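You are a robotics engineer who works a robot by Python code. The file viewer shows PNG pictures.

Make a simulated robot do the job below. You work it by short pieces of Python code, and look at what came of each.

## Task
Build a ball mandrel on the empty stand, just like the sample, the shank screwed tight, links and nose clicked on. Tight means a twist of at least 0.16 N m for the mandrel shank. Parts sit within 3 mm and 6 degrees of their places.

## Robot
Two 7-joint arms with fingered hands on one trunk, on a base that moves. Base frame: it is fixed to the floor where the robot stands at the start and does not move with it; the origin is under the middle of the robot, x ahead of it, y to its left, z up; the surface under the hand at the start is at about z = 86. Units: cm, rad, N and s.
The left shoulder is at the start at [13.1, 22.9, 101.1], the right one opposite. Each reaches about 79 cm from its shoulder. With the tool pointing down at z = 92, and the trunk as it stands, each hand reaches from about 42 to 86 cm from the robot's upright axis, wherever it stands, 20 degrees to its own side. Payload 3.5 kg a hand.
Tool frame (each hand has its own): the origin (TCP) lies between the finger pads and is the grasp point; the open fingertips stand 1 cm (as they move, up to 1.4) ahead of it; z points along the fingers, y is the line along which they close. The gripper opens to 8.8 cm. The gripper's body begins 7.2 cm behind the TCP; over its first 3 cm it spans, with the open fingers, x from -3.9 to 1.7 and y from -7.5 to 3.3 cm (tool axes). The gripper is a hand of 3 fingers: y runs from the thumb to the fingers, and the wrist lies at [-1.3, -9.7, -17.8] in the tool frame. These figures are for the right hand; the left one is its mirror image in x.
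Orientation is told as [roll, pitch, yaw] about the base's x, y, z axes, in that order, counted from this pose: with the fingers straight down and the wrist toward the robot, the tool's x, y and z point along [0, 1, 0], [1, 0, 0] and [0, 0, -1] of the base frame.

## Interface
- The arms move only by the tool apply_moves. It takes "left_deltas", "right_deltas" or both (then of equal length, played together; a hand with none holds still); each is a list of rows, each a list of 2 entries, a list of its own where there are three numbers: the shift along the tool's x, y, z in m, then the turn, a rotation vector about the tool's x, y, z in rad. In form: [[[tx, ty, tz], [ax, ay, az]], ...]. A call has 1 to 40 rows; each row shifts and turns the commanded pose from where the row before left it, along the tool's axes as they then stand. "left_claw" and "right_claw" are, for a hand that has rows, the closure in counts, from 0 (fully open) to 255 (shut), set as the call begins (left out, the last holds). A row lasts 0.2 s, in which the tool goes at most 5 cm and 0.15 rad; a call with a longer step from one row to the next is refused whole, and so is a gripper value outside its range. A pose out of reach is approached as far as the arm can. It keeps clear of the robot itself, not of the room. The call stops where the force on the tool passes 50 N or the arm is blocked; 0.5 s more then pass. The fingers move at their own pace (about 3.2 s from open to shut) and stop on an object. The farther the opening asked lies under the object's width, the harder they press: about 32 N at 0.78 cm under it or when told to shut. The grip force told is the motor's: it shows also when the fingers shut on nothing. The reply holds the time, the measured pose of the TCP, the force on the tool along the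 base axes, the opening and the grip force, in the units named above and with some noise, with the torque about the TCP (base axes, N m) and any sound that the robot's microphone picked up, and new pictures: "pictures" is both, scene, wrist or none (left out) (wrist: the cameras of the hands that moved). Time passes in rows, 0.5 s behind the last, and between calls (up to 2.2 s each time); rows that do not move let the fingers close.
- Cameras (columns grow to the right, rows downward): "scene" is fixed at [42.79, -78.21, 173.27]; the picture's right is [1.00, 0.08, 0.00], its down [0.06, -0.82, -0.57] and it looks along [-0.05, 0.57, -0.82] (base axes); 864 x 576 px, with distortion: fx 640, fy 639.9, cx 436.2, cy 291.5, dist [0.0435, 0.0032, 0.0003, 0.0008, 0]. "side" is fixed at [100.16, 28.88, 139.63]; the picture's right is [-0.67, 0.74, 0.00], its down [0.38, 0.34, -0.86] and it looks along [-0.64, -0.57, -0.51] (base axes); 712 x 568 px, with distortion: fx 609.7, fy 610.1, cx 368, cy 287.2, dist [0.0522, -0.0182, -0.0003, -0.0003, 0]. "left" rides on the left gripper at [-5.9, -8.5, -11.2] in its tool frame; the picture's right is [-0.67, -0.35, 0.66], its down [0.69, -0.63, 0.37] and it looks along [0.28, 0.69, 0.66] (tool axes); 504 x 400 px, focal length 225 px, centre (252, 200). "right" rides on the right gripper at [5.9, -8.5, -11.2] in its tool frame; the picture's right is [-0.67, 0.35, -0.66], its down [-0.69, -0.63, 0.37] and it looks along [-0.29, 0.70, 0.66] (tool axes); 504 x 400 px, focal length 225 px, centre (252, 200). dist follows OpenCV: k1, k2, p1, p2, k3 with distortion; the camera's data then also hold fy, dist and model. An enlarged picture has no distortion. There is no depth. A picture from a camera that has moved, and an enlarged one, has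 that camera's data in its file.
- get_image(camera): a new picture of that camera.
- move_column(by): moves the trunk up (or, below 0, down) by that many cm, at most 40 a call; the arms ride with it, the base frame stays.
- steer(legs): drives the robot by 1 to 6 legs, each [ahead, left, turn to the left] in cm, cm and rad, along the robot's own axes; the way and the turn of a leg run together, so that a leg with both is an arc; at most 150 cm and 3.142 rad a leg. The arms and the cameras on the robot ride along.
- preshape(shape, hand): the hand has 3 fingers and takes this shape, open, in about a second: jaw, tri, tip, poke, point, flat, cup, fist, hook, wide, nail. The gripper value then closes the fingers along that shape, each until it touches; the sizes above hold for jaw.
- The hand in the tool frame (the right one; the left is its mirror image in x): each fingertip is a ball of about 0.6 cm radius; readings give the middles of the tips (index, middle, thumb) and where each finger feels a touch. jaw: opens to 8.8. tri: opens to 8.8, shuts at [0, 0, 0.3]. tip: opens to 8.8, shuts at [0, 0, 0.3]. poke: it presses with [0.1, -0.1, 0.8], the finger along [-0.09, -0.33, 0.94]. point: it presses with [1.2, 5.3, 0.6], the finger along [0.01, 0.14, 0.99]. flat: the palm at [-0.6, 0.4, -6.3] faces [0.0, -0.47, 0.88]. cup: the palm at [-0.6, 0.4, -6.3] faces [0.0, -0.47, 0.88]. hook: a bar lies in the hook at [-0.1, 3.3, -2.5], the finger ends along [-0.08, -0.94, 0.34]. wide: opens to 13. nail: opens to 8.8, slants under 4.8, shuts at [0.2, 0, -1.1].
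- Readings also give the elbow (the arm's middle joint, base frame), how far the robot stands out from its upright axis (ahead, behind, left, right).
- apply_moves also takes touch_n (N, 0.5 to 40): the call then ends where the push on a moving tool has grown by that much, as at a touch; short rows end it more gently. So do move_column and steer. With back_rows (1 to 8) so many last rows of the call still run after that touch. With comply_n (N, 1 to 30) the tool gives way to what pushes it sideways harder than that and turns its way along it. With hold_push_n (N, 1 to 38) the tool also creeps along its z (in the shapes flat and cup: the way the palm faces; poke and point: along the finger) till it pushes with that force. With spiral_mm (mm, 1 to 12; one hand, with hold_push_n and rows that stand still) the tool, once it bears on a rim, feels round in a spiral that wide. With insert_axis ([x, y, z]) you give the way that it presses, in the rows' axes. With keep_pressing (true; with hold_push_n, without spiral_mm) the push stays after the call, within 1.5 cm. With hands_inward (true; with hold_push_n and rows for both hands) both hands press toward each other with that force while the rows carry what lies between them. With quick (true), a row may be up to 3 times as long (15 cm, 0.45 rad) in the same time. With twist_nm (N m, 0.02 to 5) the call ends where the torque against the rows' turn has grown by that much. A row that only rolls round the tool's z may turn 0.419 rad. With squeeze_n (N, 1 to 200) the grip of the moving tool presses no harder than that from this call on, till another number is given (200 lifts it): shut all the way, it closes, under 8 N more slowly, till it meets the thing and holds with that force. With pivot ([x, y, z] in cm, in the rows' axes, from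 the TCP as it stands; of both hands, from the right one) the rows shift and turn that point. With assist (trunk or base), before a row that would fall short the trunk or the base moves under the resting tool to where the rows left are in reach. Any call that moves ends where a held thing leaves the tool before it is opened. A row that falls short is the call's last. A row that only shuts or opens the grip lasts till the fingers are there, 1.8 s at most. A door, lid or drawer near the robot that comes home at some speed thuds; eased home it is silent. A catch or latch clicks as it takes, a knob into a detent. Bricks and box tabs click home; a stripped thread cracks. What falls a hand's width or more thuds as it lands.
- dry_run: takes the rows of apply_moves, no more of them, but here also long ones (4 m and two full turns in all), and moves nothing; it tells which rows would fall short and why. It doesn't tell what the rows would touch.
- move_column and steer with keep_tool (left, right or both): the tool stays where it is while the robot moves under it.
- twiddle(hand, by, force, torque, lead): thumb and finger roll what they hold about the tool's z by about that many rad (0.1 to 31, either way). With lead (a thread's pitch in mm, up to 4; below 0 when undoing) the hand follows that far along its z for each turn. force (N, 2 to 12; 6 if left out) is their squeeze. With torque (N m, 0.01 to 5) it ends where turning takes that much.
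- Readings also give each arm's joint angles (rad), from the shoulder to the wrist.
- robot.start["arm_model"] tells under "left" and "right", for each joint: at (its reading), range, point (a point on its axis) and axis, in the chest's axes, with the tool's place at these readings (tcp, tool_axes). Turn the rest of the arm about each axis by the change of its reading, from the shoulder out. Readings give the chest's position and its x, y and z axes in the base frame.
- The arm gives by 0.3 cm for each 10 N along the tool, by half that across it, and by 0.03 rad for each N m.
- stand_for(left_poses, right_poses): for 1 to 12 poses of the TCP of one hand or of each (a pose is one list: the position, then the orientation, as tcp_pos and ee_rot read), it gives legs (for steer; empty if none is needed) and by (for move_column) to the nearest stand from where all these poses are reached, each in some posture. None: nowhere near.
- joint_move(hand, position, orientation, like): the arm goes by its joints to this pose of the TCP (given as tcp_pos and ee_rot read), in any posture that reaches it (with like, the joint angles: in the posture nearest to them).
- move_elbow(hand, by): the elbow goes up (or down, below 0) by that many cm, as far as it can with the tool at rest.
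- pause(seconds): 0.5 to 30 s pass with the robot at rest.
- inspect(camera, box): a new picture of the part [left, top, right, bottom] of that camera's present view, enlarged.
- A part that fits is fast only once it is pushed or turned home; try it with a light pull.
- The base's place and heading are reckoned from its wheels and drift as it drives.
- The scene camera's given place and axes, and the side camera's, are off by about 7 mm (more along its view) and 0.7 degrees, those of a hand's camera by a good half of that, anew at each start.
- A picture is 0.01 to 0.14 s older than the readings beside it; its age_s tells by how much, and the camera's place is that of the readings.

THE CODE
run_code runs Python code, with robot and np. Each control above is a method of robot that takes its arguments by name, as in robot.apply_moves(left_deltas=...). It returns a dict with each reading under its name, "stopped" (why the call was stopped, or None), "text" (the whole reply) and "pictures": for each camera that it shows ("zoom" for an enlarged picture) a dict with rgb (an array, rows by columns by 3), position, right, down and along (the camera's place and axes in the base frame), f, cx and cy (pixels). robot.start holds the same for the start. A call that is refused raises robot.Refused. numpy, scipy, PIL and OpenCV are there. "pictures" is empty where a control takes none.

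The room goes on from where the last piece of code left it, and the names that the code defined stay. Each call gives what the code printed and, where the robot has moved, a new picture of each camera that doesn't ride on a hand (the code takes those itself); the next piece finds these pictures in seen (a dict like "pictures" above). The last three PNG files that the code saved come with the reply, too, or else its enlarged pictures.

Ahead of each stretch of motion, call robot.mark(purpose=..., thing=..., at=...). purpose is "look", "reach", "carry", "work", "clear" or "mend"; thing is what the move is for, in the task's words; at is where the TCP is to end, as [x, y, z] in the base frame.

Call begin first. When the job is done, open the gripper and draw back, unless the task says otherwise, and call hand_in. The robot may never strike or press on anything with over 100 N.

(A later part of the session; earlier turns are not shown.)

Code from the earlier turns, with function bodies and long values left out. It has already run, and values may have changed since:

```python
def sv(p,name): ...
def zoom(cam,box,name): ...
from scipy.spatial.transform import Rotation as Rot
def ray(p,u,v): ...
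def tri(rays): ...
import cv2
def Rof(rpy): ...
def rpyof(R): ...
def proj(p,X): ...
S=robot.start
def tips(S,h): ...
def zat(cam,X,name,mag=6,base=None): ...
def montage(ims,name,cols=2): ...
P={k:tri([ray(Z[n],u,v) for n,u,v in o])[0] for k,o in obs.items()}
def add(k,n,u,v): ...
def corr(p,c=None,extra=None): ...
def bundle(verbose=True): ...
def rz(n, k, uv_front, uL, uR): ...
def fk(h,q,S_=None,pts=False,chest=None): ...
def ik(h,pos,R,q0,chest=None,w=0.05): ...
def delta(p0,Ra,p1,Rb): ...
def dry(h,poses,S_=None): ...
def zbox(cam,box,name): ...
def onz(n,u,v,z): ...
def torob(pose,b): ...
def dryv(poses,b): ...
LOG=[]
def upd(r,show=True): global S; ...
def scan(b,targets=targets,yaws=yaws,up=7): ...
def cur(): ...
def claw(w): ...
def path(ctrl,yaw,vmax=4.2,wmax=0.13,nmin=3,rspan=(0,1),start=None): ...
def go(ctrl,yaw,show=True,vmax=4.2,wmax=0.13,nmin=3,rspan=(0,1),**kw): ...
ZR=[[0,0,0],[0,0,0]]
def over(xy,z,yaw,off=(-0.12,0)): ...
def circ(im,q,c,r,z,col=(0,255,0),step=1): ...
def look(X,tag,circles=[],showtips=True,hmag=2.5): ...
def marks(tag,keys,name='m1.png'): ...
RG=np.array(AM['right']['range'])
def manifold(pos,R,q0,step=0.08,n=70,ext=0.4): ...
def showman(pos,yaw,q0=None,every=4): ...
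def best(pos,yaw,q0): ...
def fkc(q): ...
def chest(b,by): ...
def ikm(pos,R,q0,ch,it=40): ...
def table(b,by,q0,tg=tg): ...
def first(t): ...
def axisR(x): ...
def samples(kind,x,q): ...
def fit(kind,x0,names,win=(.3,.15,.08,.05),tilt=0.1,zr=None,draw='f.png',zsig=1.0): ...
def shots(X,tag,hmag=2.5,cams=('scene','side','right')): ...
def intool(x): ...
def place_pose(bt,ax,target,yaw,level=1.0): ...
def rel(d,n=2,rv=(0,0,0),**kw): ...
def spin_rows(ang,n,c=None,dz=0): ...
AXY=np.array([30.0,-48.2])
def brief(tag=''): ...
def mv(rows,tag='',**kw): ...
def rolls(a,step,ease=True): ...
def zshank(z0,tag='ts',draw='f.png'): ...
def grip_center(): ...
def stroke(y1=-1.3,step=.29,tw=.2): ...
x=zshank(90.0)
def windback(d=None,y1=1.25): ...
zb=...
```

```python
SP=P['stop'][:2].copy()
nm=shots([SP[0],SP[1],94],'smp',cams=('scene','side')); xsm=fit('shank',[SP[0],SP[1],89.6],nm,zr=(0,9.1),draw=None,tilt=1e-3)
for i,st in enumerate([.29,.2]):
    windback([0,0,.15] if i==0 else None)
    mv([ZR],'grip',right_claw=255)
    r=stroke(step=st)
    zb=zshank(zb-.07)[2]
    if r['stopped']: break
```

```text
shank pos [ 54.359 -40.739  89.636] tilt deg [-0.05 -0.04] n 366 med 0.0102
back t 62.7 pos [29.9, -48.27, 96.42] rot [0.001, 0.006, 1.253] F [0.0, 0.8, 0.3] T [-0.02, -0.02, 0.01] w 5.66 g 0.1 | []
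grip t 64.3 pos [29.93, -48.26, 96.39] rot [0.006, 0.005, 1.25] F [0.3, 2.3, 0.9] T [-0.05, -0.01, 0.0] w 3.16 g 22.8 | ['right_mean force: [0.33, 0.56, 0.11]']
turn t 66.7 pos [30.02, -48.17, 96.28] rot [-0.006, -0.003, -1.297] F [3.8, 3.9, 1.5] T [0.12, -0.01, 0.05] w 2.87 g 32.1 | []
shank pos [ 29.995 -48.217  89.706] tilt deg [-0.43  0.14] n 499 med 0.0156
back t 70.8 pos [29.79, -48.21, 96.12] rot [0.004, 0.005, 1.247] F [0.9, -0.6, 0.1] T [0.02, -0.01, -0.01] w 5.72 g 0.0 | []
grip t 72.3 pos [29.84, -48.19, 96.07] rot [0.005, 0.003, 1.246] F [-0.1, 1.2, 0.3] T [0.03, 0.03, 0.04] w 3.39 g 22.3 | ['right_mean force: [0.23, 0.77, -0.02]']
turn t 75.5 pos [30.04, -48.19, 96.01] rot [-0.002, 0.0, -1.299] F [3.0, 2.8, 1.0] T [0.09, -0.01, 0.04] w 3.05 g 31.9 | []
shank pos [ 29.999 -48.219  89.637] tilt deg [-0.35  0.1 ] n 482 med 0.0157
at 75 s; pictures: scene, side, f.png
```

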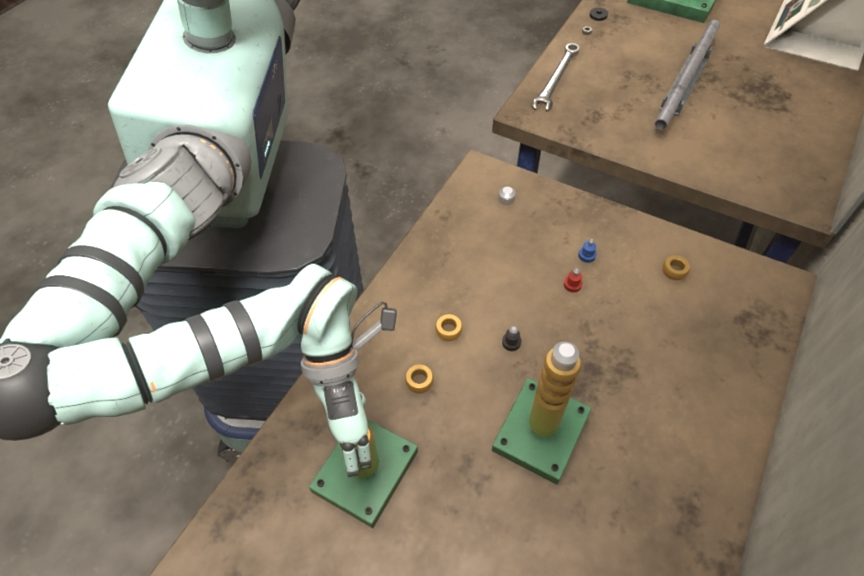

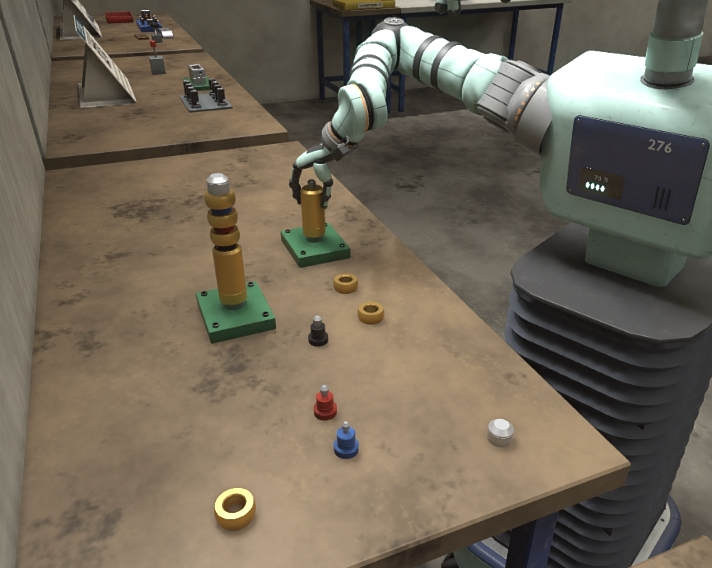

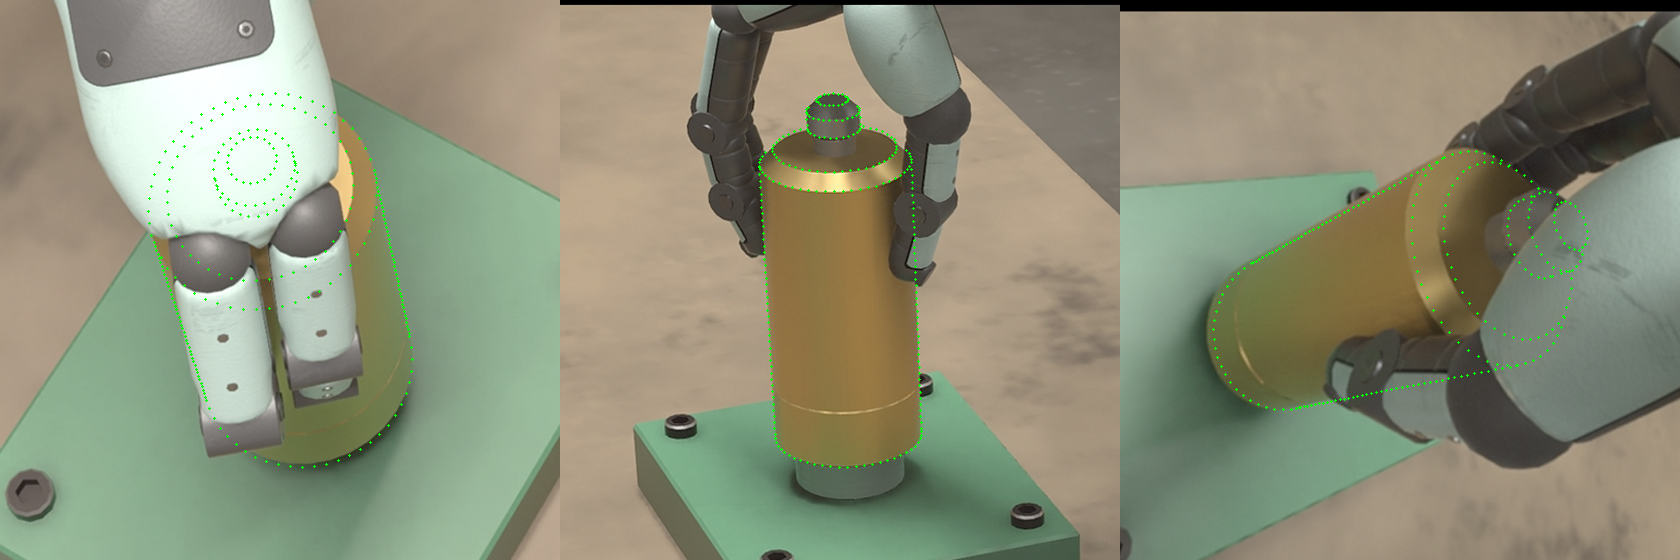

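```python
windback([0.05,0,.45],y1=1.15)
mv([ZR,ZR],'grip',right_claw=255)
r=stroke(step=.08,tw=.2)
print(S['right_fingertips'],S.get('right_touch'))
zb=zshank(zb-.03)[2]
```

```text
back t 78.9 pos [30.0, -48.27, 96.36] rot [0.002, 0.001, 1.148] F [-0.3, 0.1, -0.3] T [-0.01, -0.03, 0.0] w 5.55 g 0.1 | []
grip t 80.5 pos [30.04, -48.27, 96.36] rot [0.004, 0.001, 1.148] F [-1.2, -0.2, 0.4] T [0.05, 0.0, -0.03] w 3.01 g 32.0 | ['right_mean force: [-0.07, 0.21, 0.0]']
turn t 83.5 pos [29.93, -48.25, 96.3] rot [0.003, 0.004, 0.483] F [0.4, 0.4, 0.6] T [0.01, 0.03, 0.2] w 2.78 g 32.5 | ['stopped in row 10 (right hand): the torque grew by the amount asked; the commanded pose is now the measured one']
[[0.88, 2.28, 0.21], [-0.87, 2.25, 0.33], [0.05, -2.41, 0.25]] [[0.66, 2.09, 0.27], [-0.82, 2.09, 0.31], [0.04, -1.96, 0.21]]
shank pos [ 30.021 -48.236  89.543] tilt deg [-0.   -0.39] n 518 med 0.0197
at 84 s; pictures: scene, side, f.png
```

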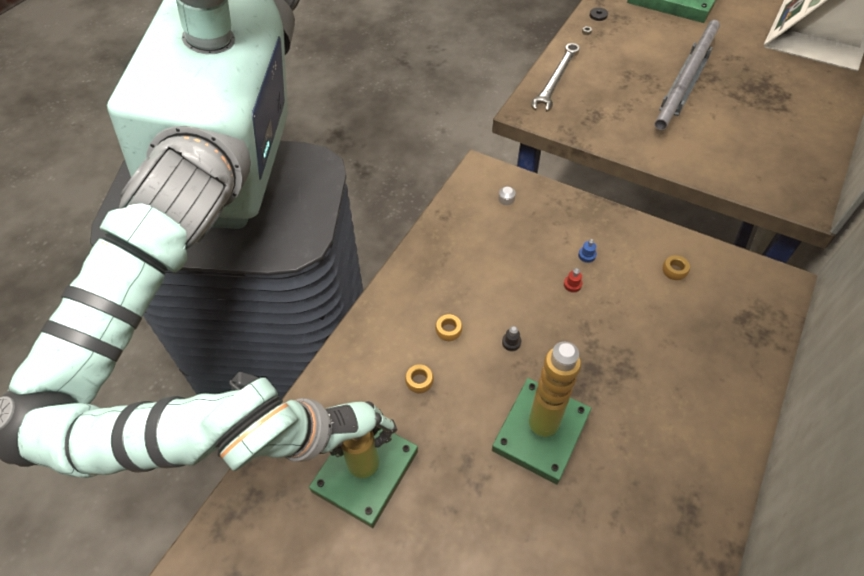

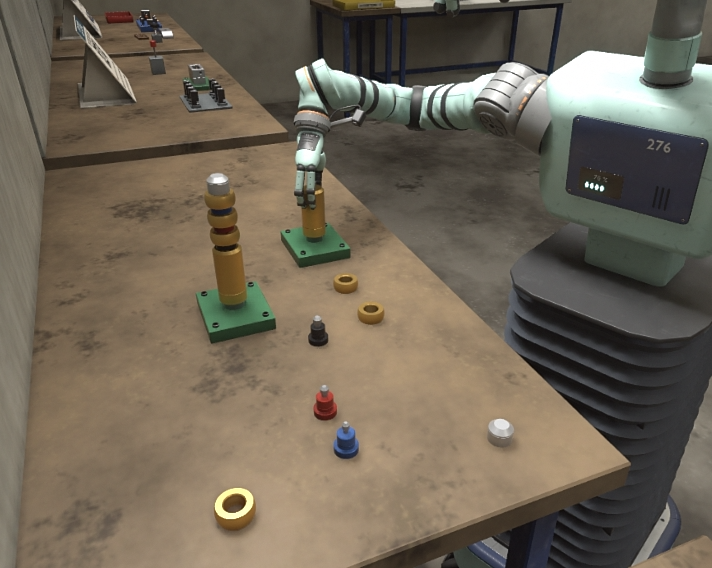

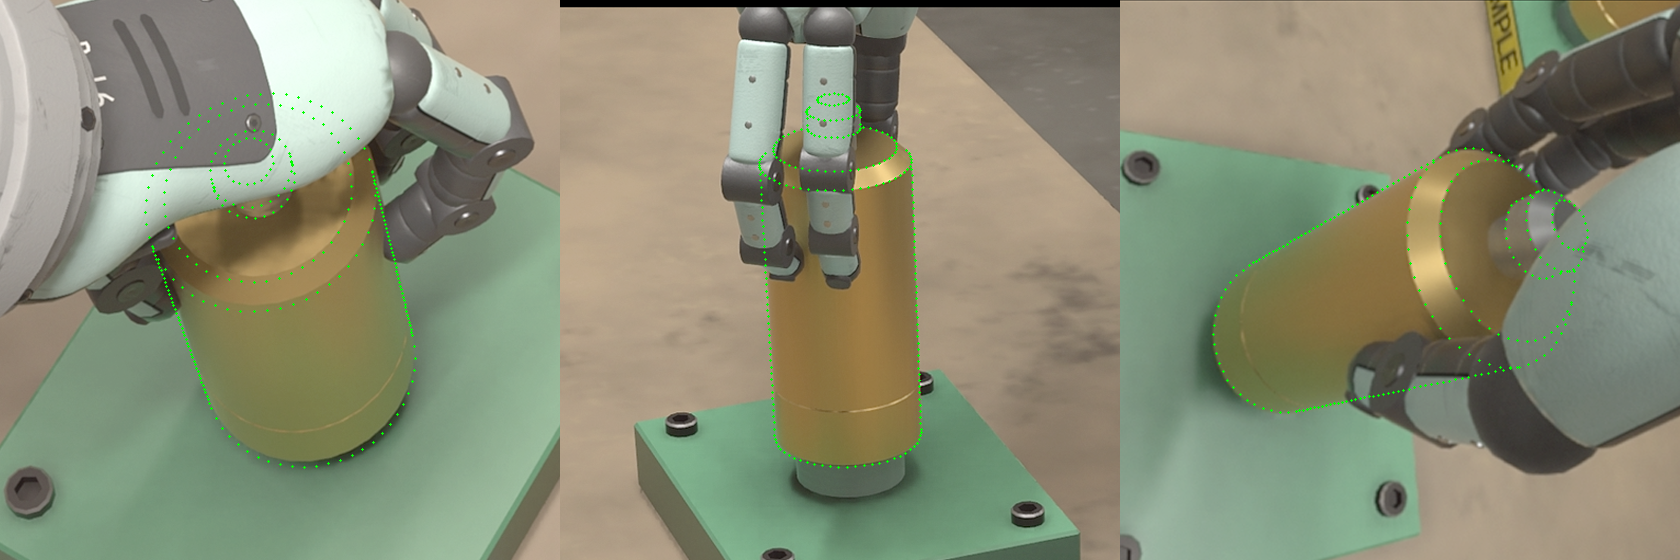

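```python
r=mv([[[0,0,0],[0,0,.02]]]*8,'snug',twist_nm=.08)
r=upd(robot.pause(seconds=0.5),False); brief('pause')
```

```text
snug t 84.3 pos [29.97, -48.12, 96.38] rot [0.004, 0.007, 0.492] F [1.5, -0.4, 1.0] T [-0.02, 0.0, 0.28] w 2.78 g 32.2 | ['stopped in row 2 (right hand): the torque grew by the amount asked; the commanded pose is now the measured one']
pause t 84.8 pos [29.97, -48.12, 96.38] rot [0.002, 0.007, 0.492] F [1.2, -0.5, -0.3] T [0.03, 0.0, 0.29] w 2.78 g 31.8 | ['right_mean force: [0.89, -0.08, 0.28]']
at 85 s; pictures: scene, side
```

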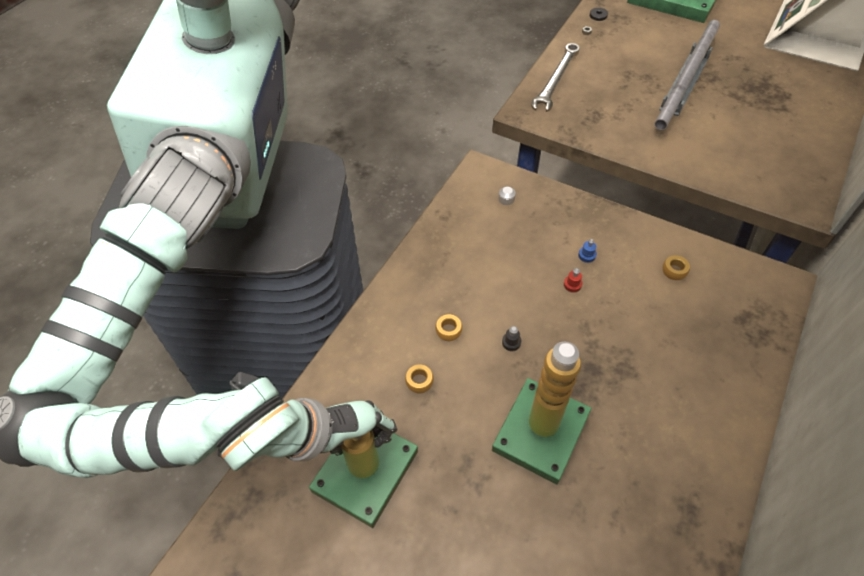

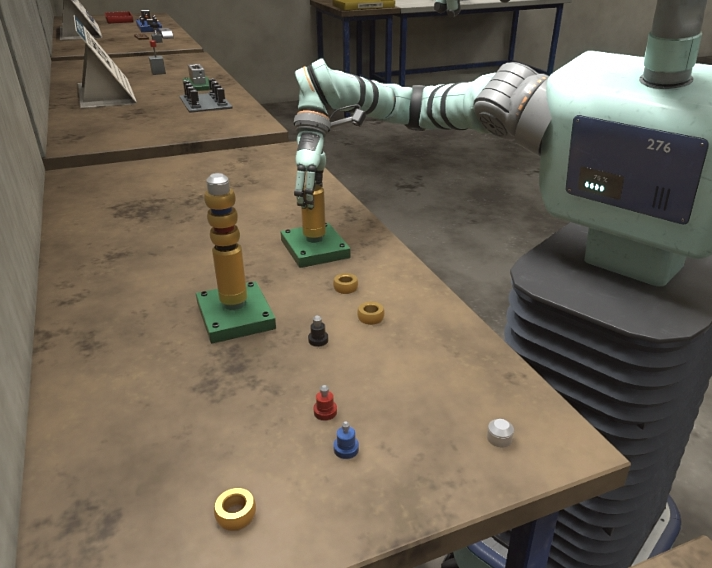

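```python
def chnow(): return np.array(S['chest position']),np.array(S['chest axes']).T
def simrows(q0,rows,ch=None,sub=4,bias=0.0):
    c,C=ch or chnow(); q=np.clip(np.array(q0,float),RG[:,0],RG[:,1]); p,R,_,_=fkc(q); Q=[q.copy()];E=[0]
    for t,rv in rows:
        p1=p+R@np.array(t)*100
        for s in range(1,sub+1):
            pt=p+(p1-p)*s/sub; Rt=R@Rot.from_rotvec(np.array(rv)*s/sub).as_matrix()
            for it in range(4):
                pp,Rr,J,_=fkc(q); e=np.r_[pt-pp,30*cv2.Rodrigues(Rt@Rr.T)[0].ravel()]; free=np.ones(7)
                for _ in range(3):
                    Jf=J*free; dq=Jf.T@np.linalg.solve(Jf@Jf.T+.05*np.eye(6),e)
                    bad=((q+dq<RG[:,0])|(q+dq>RG[:,1]))&(free>0)
                    if not bad.any(): break
                    free[bad]=0
                q=np.clip(q+dq,RG[:,0],RG[:,1])
        p=p1;R=Rt;Q.append(q.copy());E.append(np.linalg.norm(fkc(q)[0]-p))
    return np.array(Q),np.array(E)
q1=[-0.555,1.543,1.318,2.094,2.253,-1.812,0.979]; g=over(P['shank'],99.5,.75)
Q,E=simrows(q1,path([g+[0,-3,7],g],.75,start=(np.array([34.62,-44.12,113.52]),Rof([0,0,0])))); print(Q[-1],E.max(),'real [-0.932,2.559,1.218,2.231,1.555,-0.737,1.096]')
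g2=np.array([29.9,-48.1,98.5])
Q,E=simrows([-0.934,2.553,1.218,2.234,1.543,-0.735,1.103],path([(g+g2)/2+[0,0,2],g2+[0,0,2],g2],1.25,start=(g,Rof([0,0,.75])))); print(Q[-1],E.max(),'real [-0.74,1.438,0.934,1.843,2.744,-1.719,-0.763]')
Q,E=simrows([-0.71,1.44,0.86,1.827,2.709,-1.681,-0.806],rolls(2.6,.15)); print(Q[-1],E.max(),'real [-1.182,1.681,1.196,2.381,1.752,-1.99,2.704]')
import re
for l in LOG[-12:]:
    print(re.search(r'right_joint angles: (.*)',l).group(1),re.search(r'right_elbow: (.*)',l).group(1),re.search(r'right_ee_rot: (.*)',l).group(1))
print(robot.dry_run(right_deltas=[[[0,0,-.01],[0,0,0]]]))
```

```text
[-0.9    2.565  1.186  2.231  1.556 -0.714  1.101] 6.10877114017235e-13 real [-0.932,2.559,1.218,2.231,1.555,-0.737,1.096]
[-1.014  1.555  1.039  1.78   2.825 -1.58  -0.952] 1.7735908967957524e-12 real [-0.74,1.438,0.934,1.843,2.744,-1.719,-0.763]
[-1.15   1.664  1.168  2.408  1.731 -1.997  2.732] 5.218016090036928e-13 real [-1.182,1.681,1.196,2.381,1.752,-1.99,2.704]
[-0.991, 1.623, 1.016, 2.403, 1.689, -1.991, 2.632] [1.73, -53.58, 119.57] [0.0, -0.004, -1.295]
[-0.442, 1.325, 0.757, 1.812, 2.684, -1.916, -0.609] [-0.18, -53.43, 108.94] [0.001, 0.006, 1.253]
[-0.443, 1.323, 0.757, 1.813, 2.683, -1.915, -0.606] [-0.25, -53.46, 109.28] [0.006, 0.005, 1.25]
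[-1.009, 1.625, 1.031, 2.405, 1.695, -1.99, 2.635] [1.5, -53.4, 119.36] [-0.006, -0.003, -1.297]
[-0.398, 1.29, 0.752, 1.819, 2.676, -1.965, -0.559] [0.25, -53.53, 107.67] [0.004, 0.005, 1.247]
[-0.396, 1.29, 0.75, 1.815, 2.677, -1.965, -0.56] [0.25, -53.53, 107.67] [0.005, 0.003, 1.246]
[-0.934, 1.613, 0.969, 2.403, 1.702, -2.012, 2.635] [1.68, -53.6, 118.76] [-0.002, 0.0, -1.299]
[-0.412, 1.257, 0.792, 1.847, 2.627, -1.925, -0.489] [-0.34, -52.89, 107.3] [0.002, 0.001, 1.148]
[-0.41, 1.258, 0.791, 1.847, 2.627, -1.925, -0.489] [-0.34, -52.89, 107.3] [0.004, 0.001, 1.148]
[-0.557, 1.11, 0.948, 2.098, 2.175, -1.585, 0.023] [-5.1, -51.49, 105.58] [0.003, 0.004, 0.483]
[-0.555, 1.114, 0.946, 2.096, 2.182, -1.587, 0.016] [-4.87, -51.65, 105.41] [0.004, 0.007, 0.492]
[-0.555, 1.114, 0.946, 2.096, 2.182, -1.587, 0.016] [-4.87, -51.65, 105.41] [0.002, 0.007, 0.492]
{'stopped': None, 'text': 'every row is in reach\nright fingertips at the last pose, as now bent (base frame): [[31.9, -46.7, 97.0], [32.5, -48.0, 97.0], [27.8, -49.2, 97.1]]', 'every row is in reach': '', 'right fingertips at the last pose, as now bent (base frame)': [[31.9, -46.7, 97.0], [32.5, -48.0, 97.0], [27.8, -49.2, 97.1]], 'pictures': {}}
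at 85 s; pictures: scene, side
```

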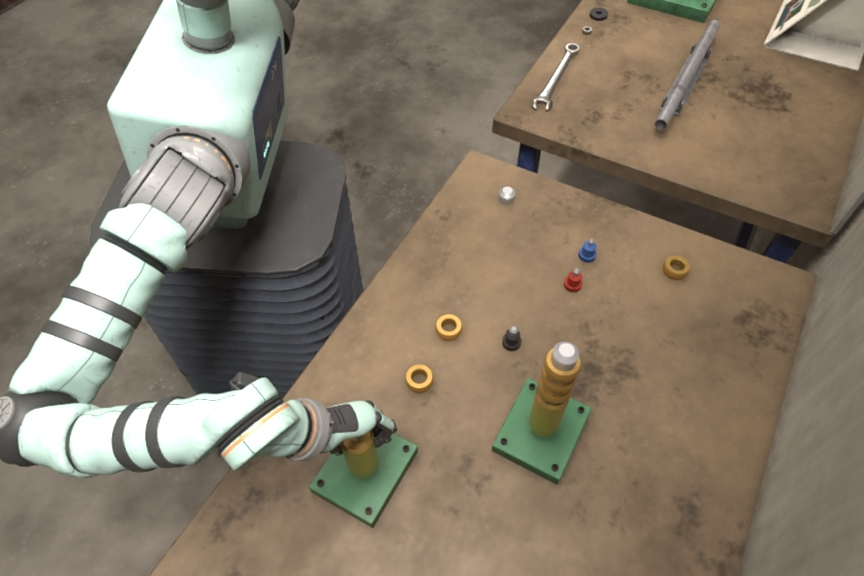

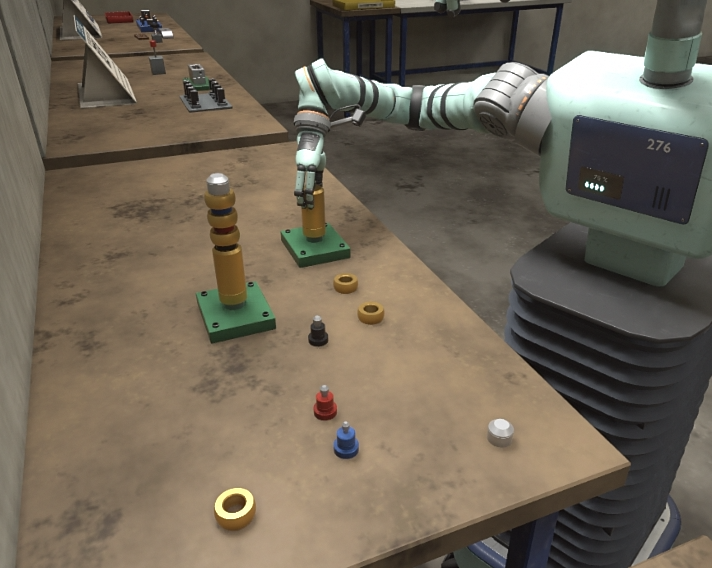

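```python
TOP=[100.1]
def spheres(q,ch):
    c,C=ch; p,R,_,ps=fkc(q); ps=ps@C.T+c; p=C@p+c; R=C@R; L=[]
    for a,b,r,nm in [(ps[2],ps[3],6.3,'upper'),(ps[3],ps[4],6,'elbow'),(ps[4],ps[5],5,'fore'),(ps[5],ps[6],5.5,'wrist')]:
        for t in np.linspace(0,1,6): L.append((a+(b-a)*t,r,nm))
    for v,r,nm in [([-1,-6.5,-13],4.5,'flange'),([-.5,-2.5,-9],3.5,'palm'),([0,1.5,-6],2.6,'knuck'),([5.9,-8.5,-11.5],2.6,'cam'),([0,3.8,-2.5],1.8,'fing'),([0,3.3,0.2],1.2,'tip'),([0,-3.3,0.2],.9,'thumb')]:
        L.append((p+R@np.array(v),r,nm))
    return L
def clear(Q,ch=None,skip=()):
    ch=ch or chnow(); out={}
    for i,q in enumerate(Q):
        for c,r,nm in spheres(q,ch):
            if nm in skip: continue
            for on,xy,top in [('build',AXY,TOP[0]),('sample',SP,109.7)]:
                d=np.hypot(max(np.linalg.norm(c[:2]-xy)-2.15,0),max(c[2]-top,0))-r
                if d<out.get(on,(99,))[0]: out[on]=(round(float(d),1),nm,i)
            if nm in('upper','elbow','fore') and c[2]-r-86<out.get('table',(99,))[0]: out['table']=(round(float(c[2]-r-86),1),nm,i)
    return out
def check(rows,q0=None,dr=True):
    Q,E=simrows(S['right_joint angles'] if q0 is None else q0,rows); c,C=chnow()
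    mm=np.minimum(Q-RG[:,0],RG[:,1]-Q)
    print('  n',len(rows),'q',Q[-1].round(2),'err %.2f'%E.max(),'margin %.2f end %.2f'%(mm.min(),mm[-1].min()),'dq %.2f'%np.abs(np.diff(Q,axis=0)).max(),'elbow',(c+C@fkc(Q[-1])[3][3]).round(0),clear(Q,skip=('fing','tip','thumb','knuck','palm')))
    if dr: print('  ',first(robot.dry_run(right_deltas=rows)['text']))
    return Q
p0,_=cur()
for y in [-.3,0,.3,.6,.9]:
    g=over(P['black'],88.15,y)
    print(y); Q=check(path([p0+[0,0,6],p0+[3,3,7.5],g+[-3,-3,13],g+[0,0,8],g],y))
```

```text
-0.3
  n 16 q [-1.14  2.57  0.96  1.99  1.18 -1.04  2.15] err 0.44 margin 0.00 end 0.00 dq 0.22 elbow [ 26. -42. 124.] {'build': (5.5, 'wrist', 0), 'sample': (10.4, 'wrist', 11), 'table': (13.2, 'upper', 0)}
   every row is in reach
0
  n 16 q [-1.05  2.56  0.8   1.98  1.02 -0.71  1.88] err 0.00 margin 0.01 end 0.01 dq 0.22 elbow [ 25. -42. 126.] {'build': (5.5, 'wrist', 0), 'sample': (9.2, 'wrist', 11), 'table': (13.2, 'upper', 0)}
   every row is in reach
0.3
  n 16 q [-1.07  2.5   0.8   1.93  1.03 -0.43  1.41] err 0.00 margin 0.06 end 0.06 dq 0.24 elbow [ 24. -44. 125.] {'build': (5.5, 'wrist', 0), 'sample': (7.7, 'wrist', 12), 'table': (13.2, 'upper', 0)}
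   every row is in reach
0.6
  n 16 q [-0.97  2.57  0.61  1.85  1.92 -0.1   0.17] err 0.00 margin 0.00 end 0.00 dq 0.25 elbow [ 25. -42. 127.] {'build': (5.5, 'wrist', 0), 'sample': (6.0, 'wrist', 16), 'table': (13.2, 'upper', 0)}
   every row is in reach
0.9
  n 16 q [-1.15  2.5   0.84  1.71  2.75 -0.37 -0.86] err 0.00 margin 0.00 end 0.00 dq 0.29 elbow [ 24. -44. 124.] {'build': (5.5, 'wrist', 0), 'sample': (3.9, 'wrist', 16), 'table': (13.2, 'upper', 0)}
   every row is in reach
at 85 s; pictures: scene, side
```

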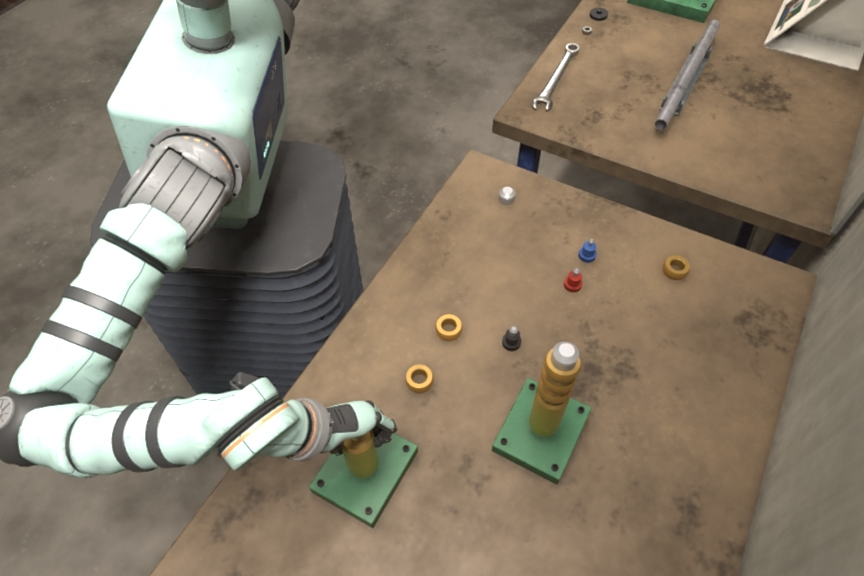

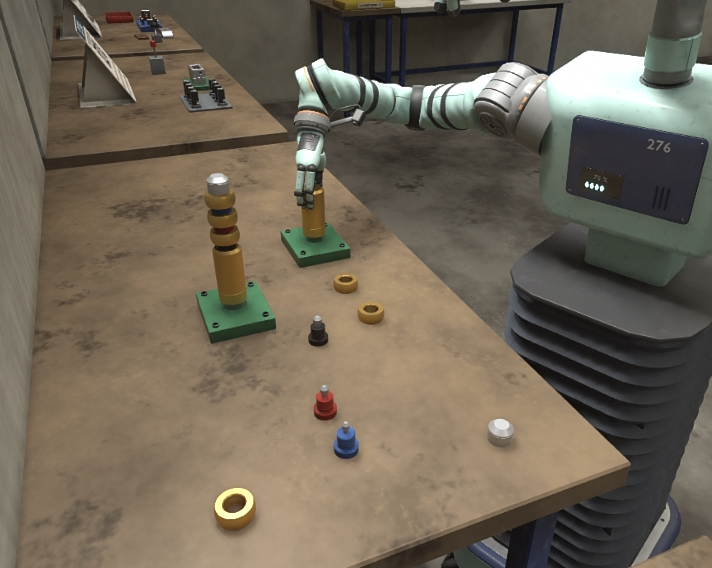

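```python
TZ=86.11
def fl(v): return [round(float(a),2) for a in v]
def release(w,ztop,thing):
    p,R=cur(); robot.mark(purpose='clear',thing=thing,at=fl([p[0],p[1],ztop]))
    rows=[ZR]+path([[p[0],p[1],ztop]],S['right_ee_rot'][2],vmax=2.6,nmin=2)
    t=robot.dry_run(right_deltas=rows)['text']; assert t.startswith('every'),t
    mv(rows,'release',right_claw=claw(w))
release(5.5,102.2,'mandrel shank')
g=over(P['black'],90.6,.25); p0,_=cur()
robot.mark(purpose='reach',thing='black link',at=fl([g[0],g[1],88.15]))
rows=path([g+[-4,-4,12],g+[0,0,5],g],.25); check(rows)
mv(rows,'reach',right_claw=claw(4.0))
nm=shots([*P['black'][:2],88.5],'k1',3); xk=fit('black',[*P['black'][:2],TZ],nm,tilt=1e-3); print(intool(xk))
xh=fit('black',xk,nm[2:],tilt=1e-4,zsig=1e-3,draw=None)
nm=shots([*AXY,95],'k2',cams=('scene','side')); xsh=fit('shank',[*AXY,89.6],nm,draw='f2.png')
look([*P['black'][:2],89.5],'k3')
```

```text
release t 87.0 pos [29.98, -48.11, 102.16] rot [0.002, -0.001, 0.484] F [1.4, -0.6, -0.2] T [0.01, 0.01, -0.03] w 5.51 g 0.1 | []
  n 13 q [-0.94  2.5   0.73  1.97  1.13 -0.47  1.42] err 0.00 margin 0.07 end 0.07 dq 0.23 elbow [ 23. -43. 127.] {'build': (10.4, 'wrist', 4), 'sample': (8.0, 'wrist', 10), 'table': (16.7, 'upper', 0)}
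   every row is in reach
reach t 89.8 pos [49.98, -26.23, 90.55] rot [0.001, 0.0, 0.259] F [-0.3, -0.6, -0.2] T [0.0, -0.03, -0.02] w 4.01 g 0.1 | []
black pos [ 50.118 -26.245  86.132] tilt deg [ 0.07 -0.05] n 508 med 0.015
(array([-0.054,  0.13 ,  4.418]), array([ 0.   , -0.001, -1.   ]))
black pos [ 50.108 -26.21   86.132] tilt deg [ 0.07 -0.05] n 169 med 0.0075
shank pos [ 30.    -48.171  89.595] tilt deg [-0.21 -0.01] n 421 med 0.0089
at 90 s; pictures: scene, side, f2.png, v1.png, v2.png
```

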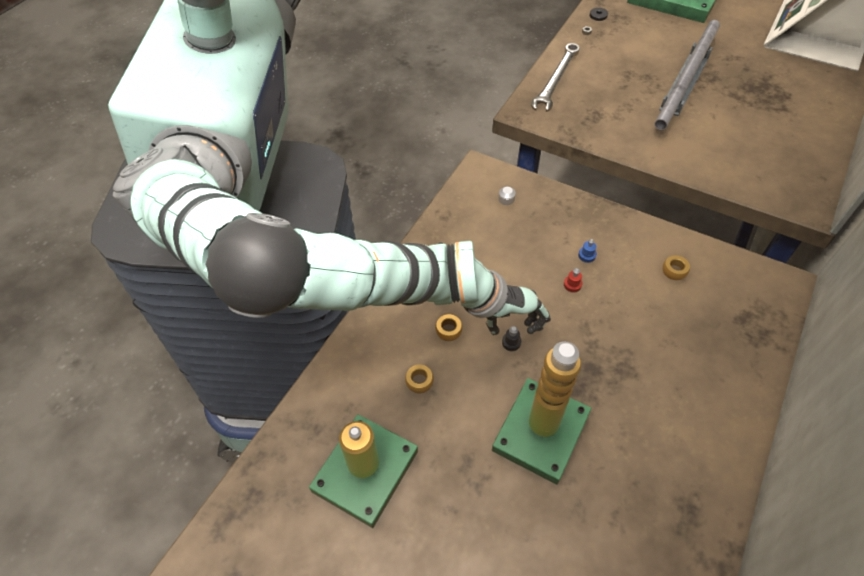

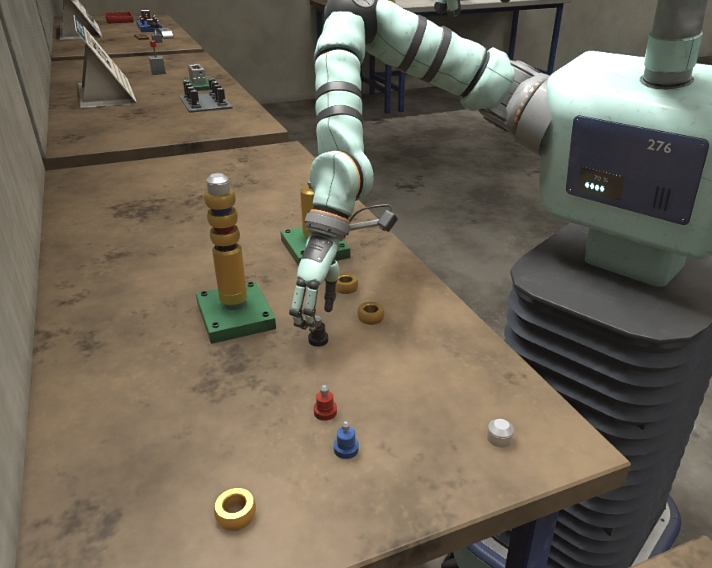

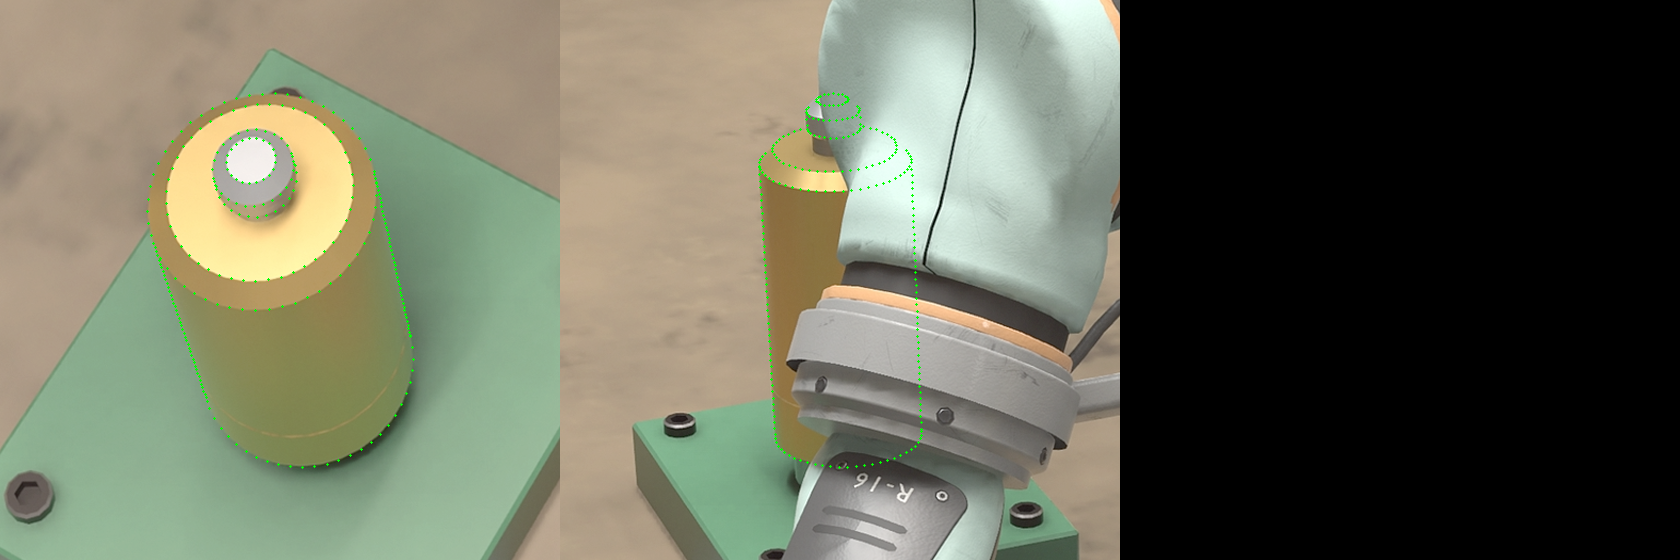

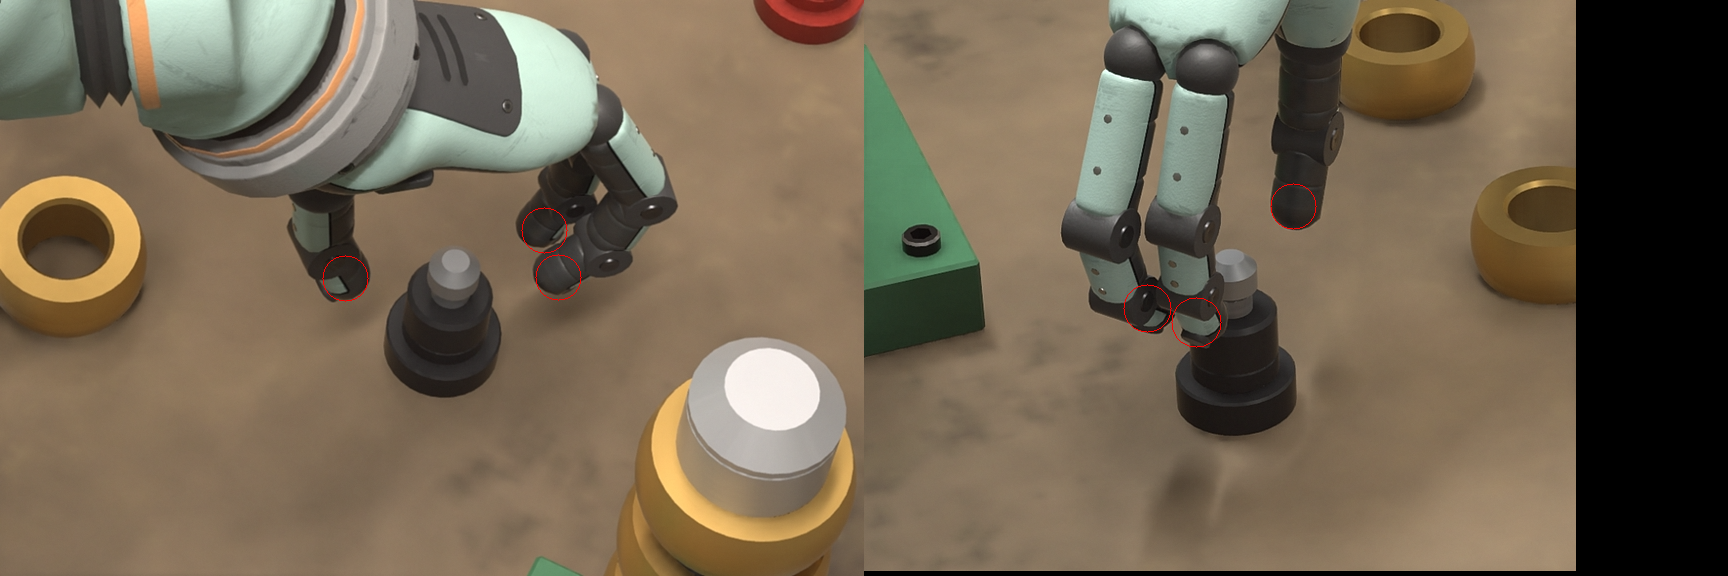

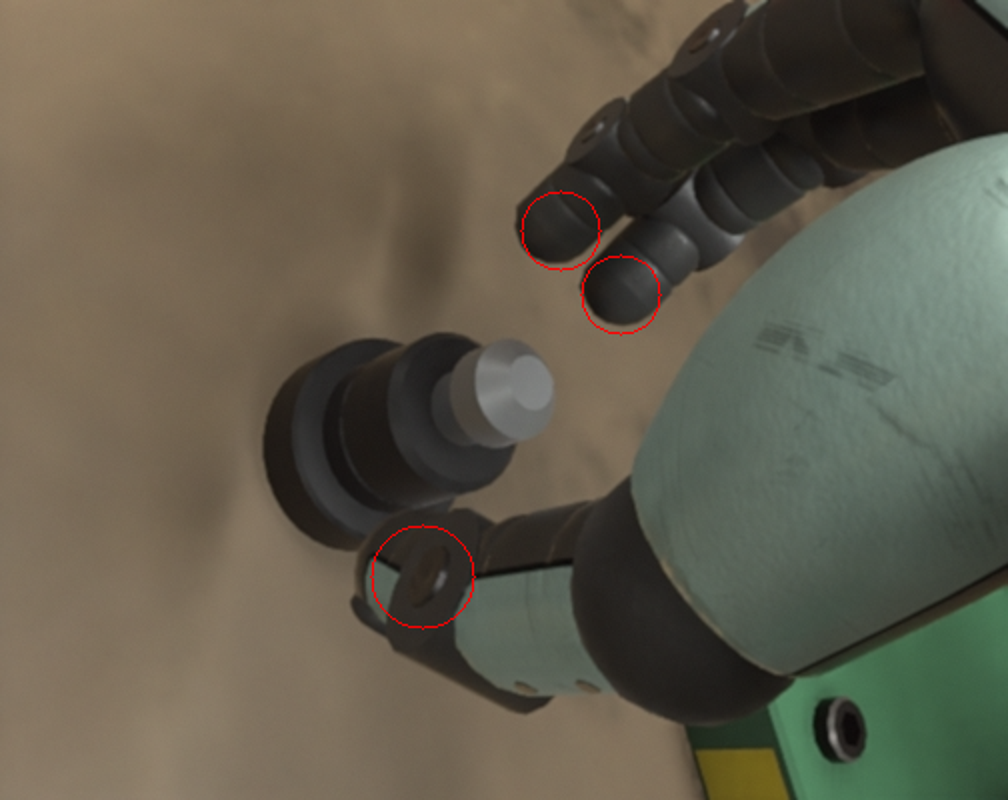

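```python
TZ=86.13
def descend_grip(xo,h,yaw,sq=20,off=(-.12,0),w=None):
    g=over(xo,xo[2]+h,yaw,off); rows=path([g],yaw,vmax=1.3,nmin=2)
    t=robot.dry_run(right_deltas=rows)['text']; assert t.startswith('every'),t
    mv(rows,'down',**({} if w is None else {'right_claw':claw(w)})); print('   want',g)
    mv([ZR,ZR],'grip',right_claw=255,squeeze_n=sq); print('  ',S['right_fingertips'],S.get('right_touch'))
descend_grip(xk,2.0,.25)
nm=shots([*xk[:2],88.5],'k4',3); x=fit('black',xk,nm); print(intool(x))
```

```text
down t 90.7 pos [50.15, -26.22, 88.17] rot [0.004, 0.0, 0.25] F [0.2, 1.2, 0.8] T [-0.03, -0.04, 0.01] w 4.01 g 0.1 | []
   want [ 50.088 -26.129  88.132]
grip t 92.7 pos [50.16, -26.21, 88.16] rot [0.001, 0.0, 0.249] F [0.9, -0.5, 1.1] T [-0.01, -0.02, -0.02] w 1.5 g 14.6 | ['right_mean force: [0.08, 0.0, 0.23]']
   [[0.6, 1.15, 0.26], [-0.82, 1.23, 0.41], [0.07, -1.56, 0.21]] [[0.4, 0.85, 0.28], [-0.67, 0.91, 0.42], [-0.06, -1.06, 0.16]]
black pos [ 50.06  -26.289  86.141] tilt deg [ 0.31 -0.29] n 368 med 0.0124
(array([-0.054, -0.117,  2.019]), array([-0.003, -0.006, -1.   ]))
at 93 s; pictures: scene, side, f.png
```

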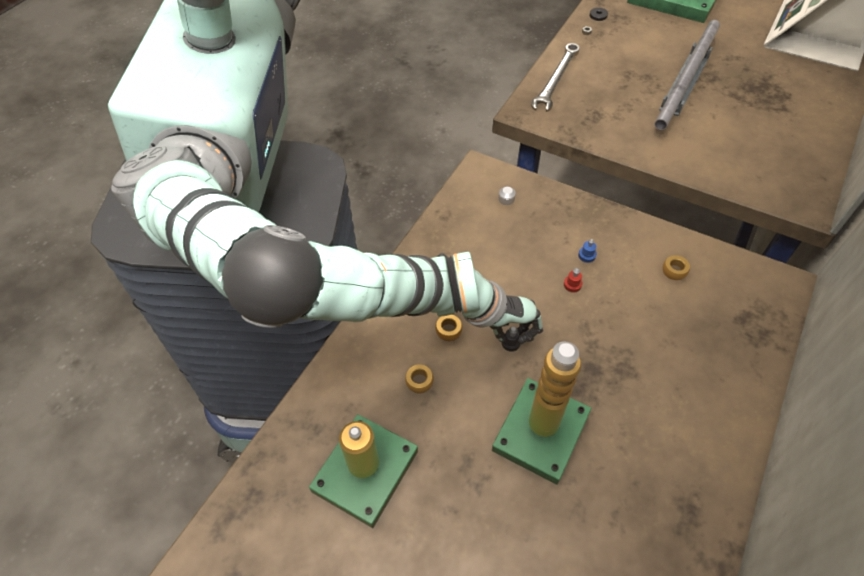

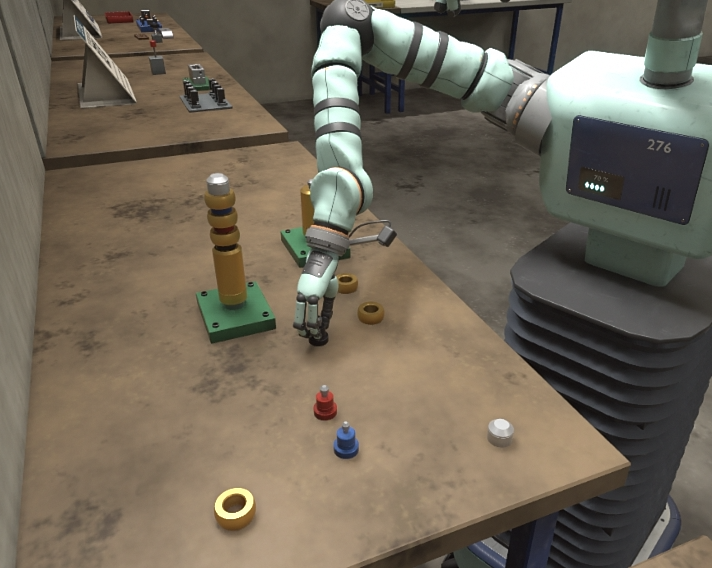

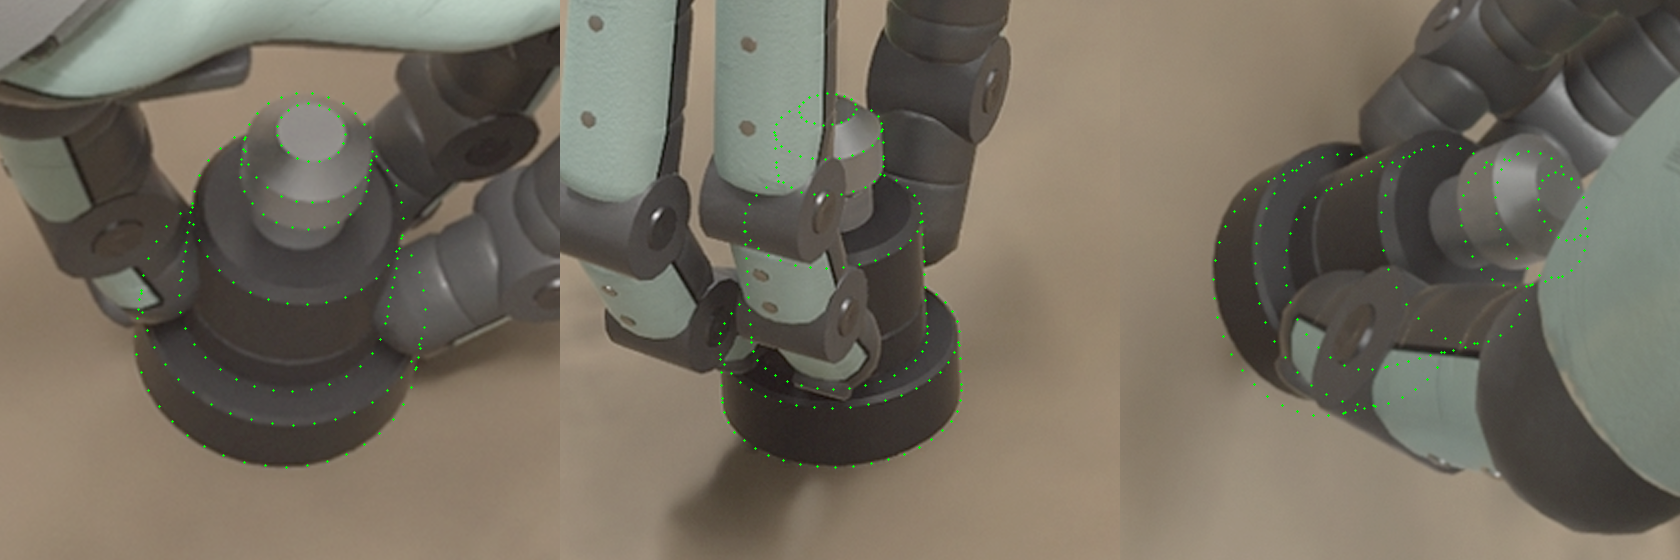

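```python
bt,ax=intool(x)
PIN=np.array([30.0,-48.14,100.05])
g,Rg=place_pose(bt,ax,PIN+[0,0,.6],.1,level=0); p0,_=cur()
robot.mark(purpose='carry',thing='black link',at=fl([g[0],g[1],100.6]))
rows=path([p0+[0,0,9],g+[5,6,3.5],g+[0,0,2.5],g],Rg); check(rows); print(path.pts[-6:])
mv(rows,'carry')
p,R=cur(); b=p+R@bt
nm=shots(b+[0,0,.5],'k5',3); x=fit('black',b,nm); print(intool(x))
x2=fit('black',b,nm[:2],draw=None)
xsh=fit('shank',xsh,nm[:2],draw='f2.png'); print('pin',xsh[:3]+axisR(xsh)[:,2]*10.45)
```

```text
n 14 q [-0.53  1.14  1.14  2.22  2.1  -1.74  0.61] err 0.00 margin 0.06 end 0.29 dq 0.26 elbow [ -5. -52. 106.] {'build': (11.4, 'wrist', 14), 'sample': (8.4, 'wrist', 2), 'table': (14.0, 'upper', 14)}
   every row is in reach
[[ 36.698 -40.481 104.782]
 [ 34.06  -43.395 105.628]
 [ 31.9   -45.928 105.467]
 [ 30.546 -47.552 104.406]
 [ 30.136 -48.045 103.146]
 [ 30.111 -48.074 102.669]]
carry t 95.8 pos [29.97, -47.91, 102.88] rot [0.0, -0.006, 0.092] F [-0.2, -0.2, -1.5] T [0.02, 0.01, 0.01] w 1.34 g 20.2 | []
black pos [ 29.98  -48.023 100.753] tilt deg [-1.03 -0.04] n 355 med 0.0127
(array([-0.114, -0.013,  2.127]), array([ 0.018,  0.007, -1.   ]))
black pos [ 29.978 -48.006 100.747] tilt deg [-0.82 -0.03] n 293 med 0.0103
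shank pos [ 30.003 -48.194  89.618] tilt deg [-0.28  0.07] n 371 med 0.0121
pin [ 30.016 -48.143 100.067]
at 96 s; pictures: scene, side, f.png, f2.png
```

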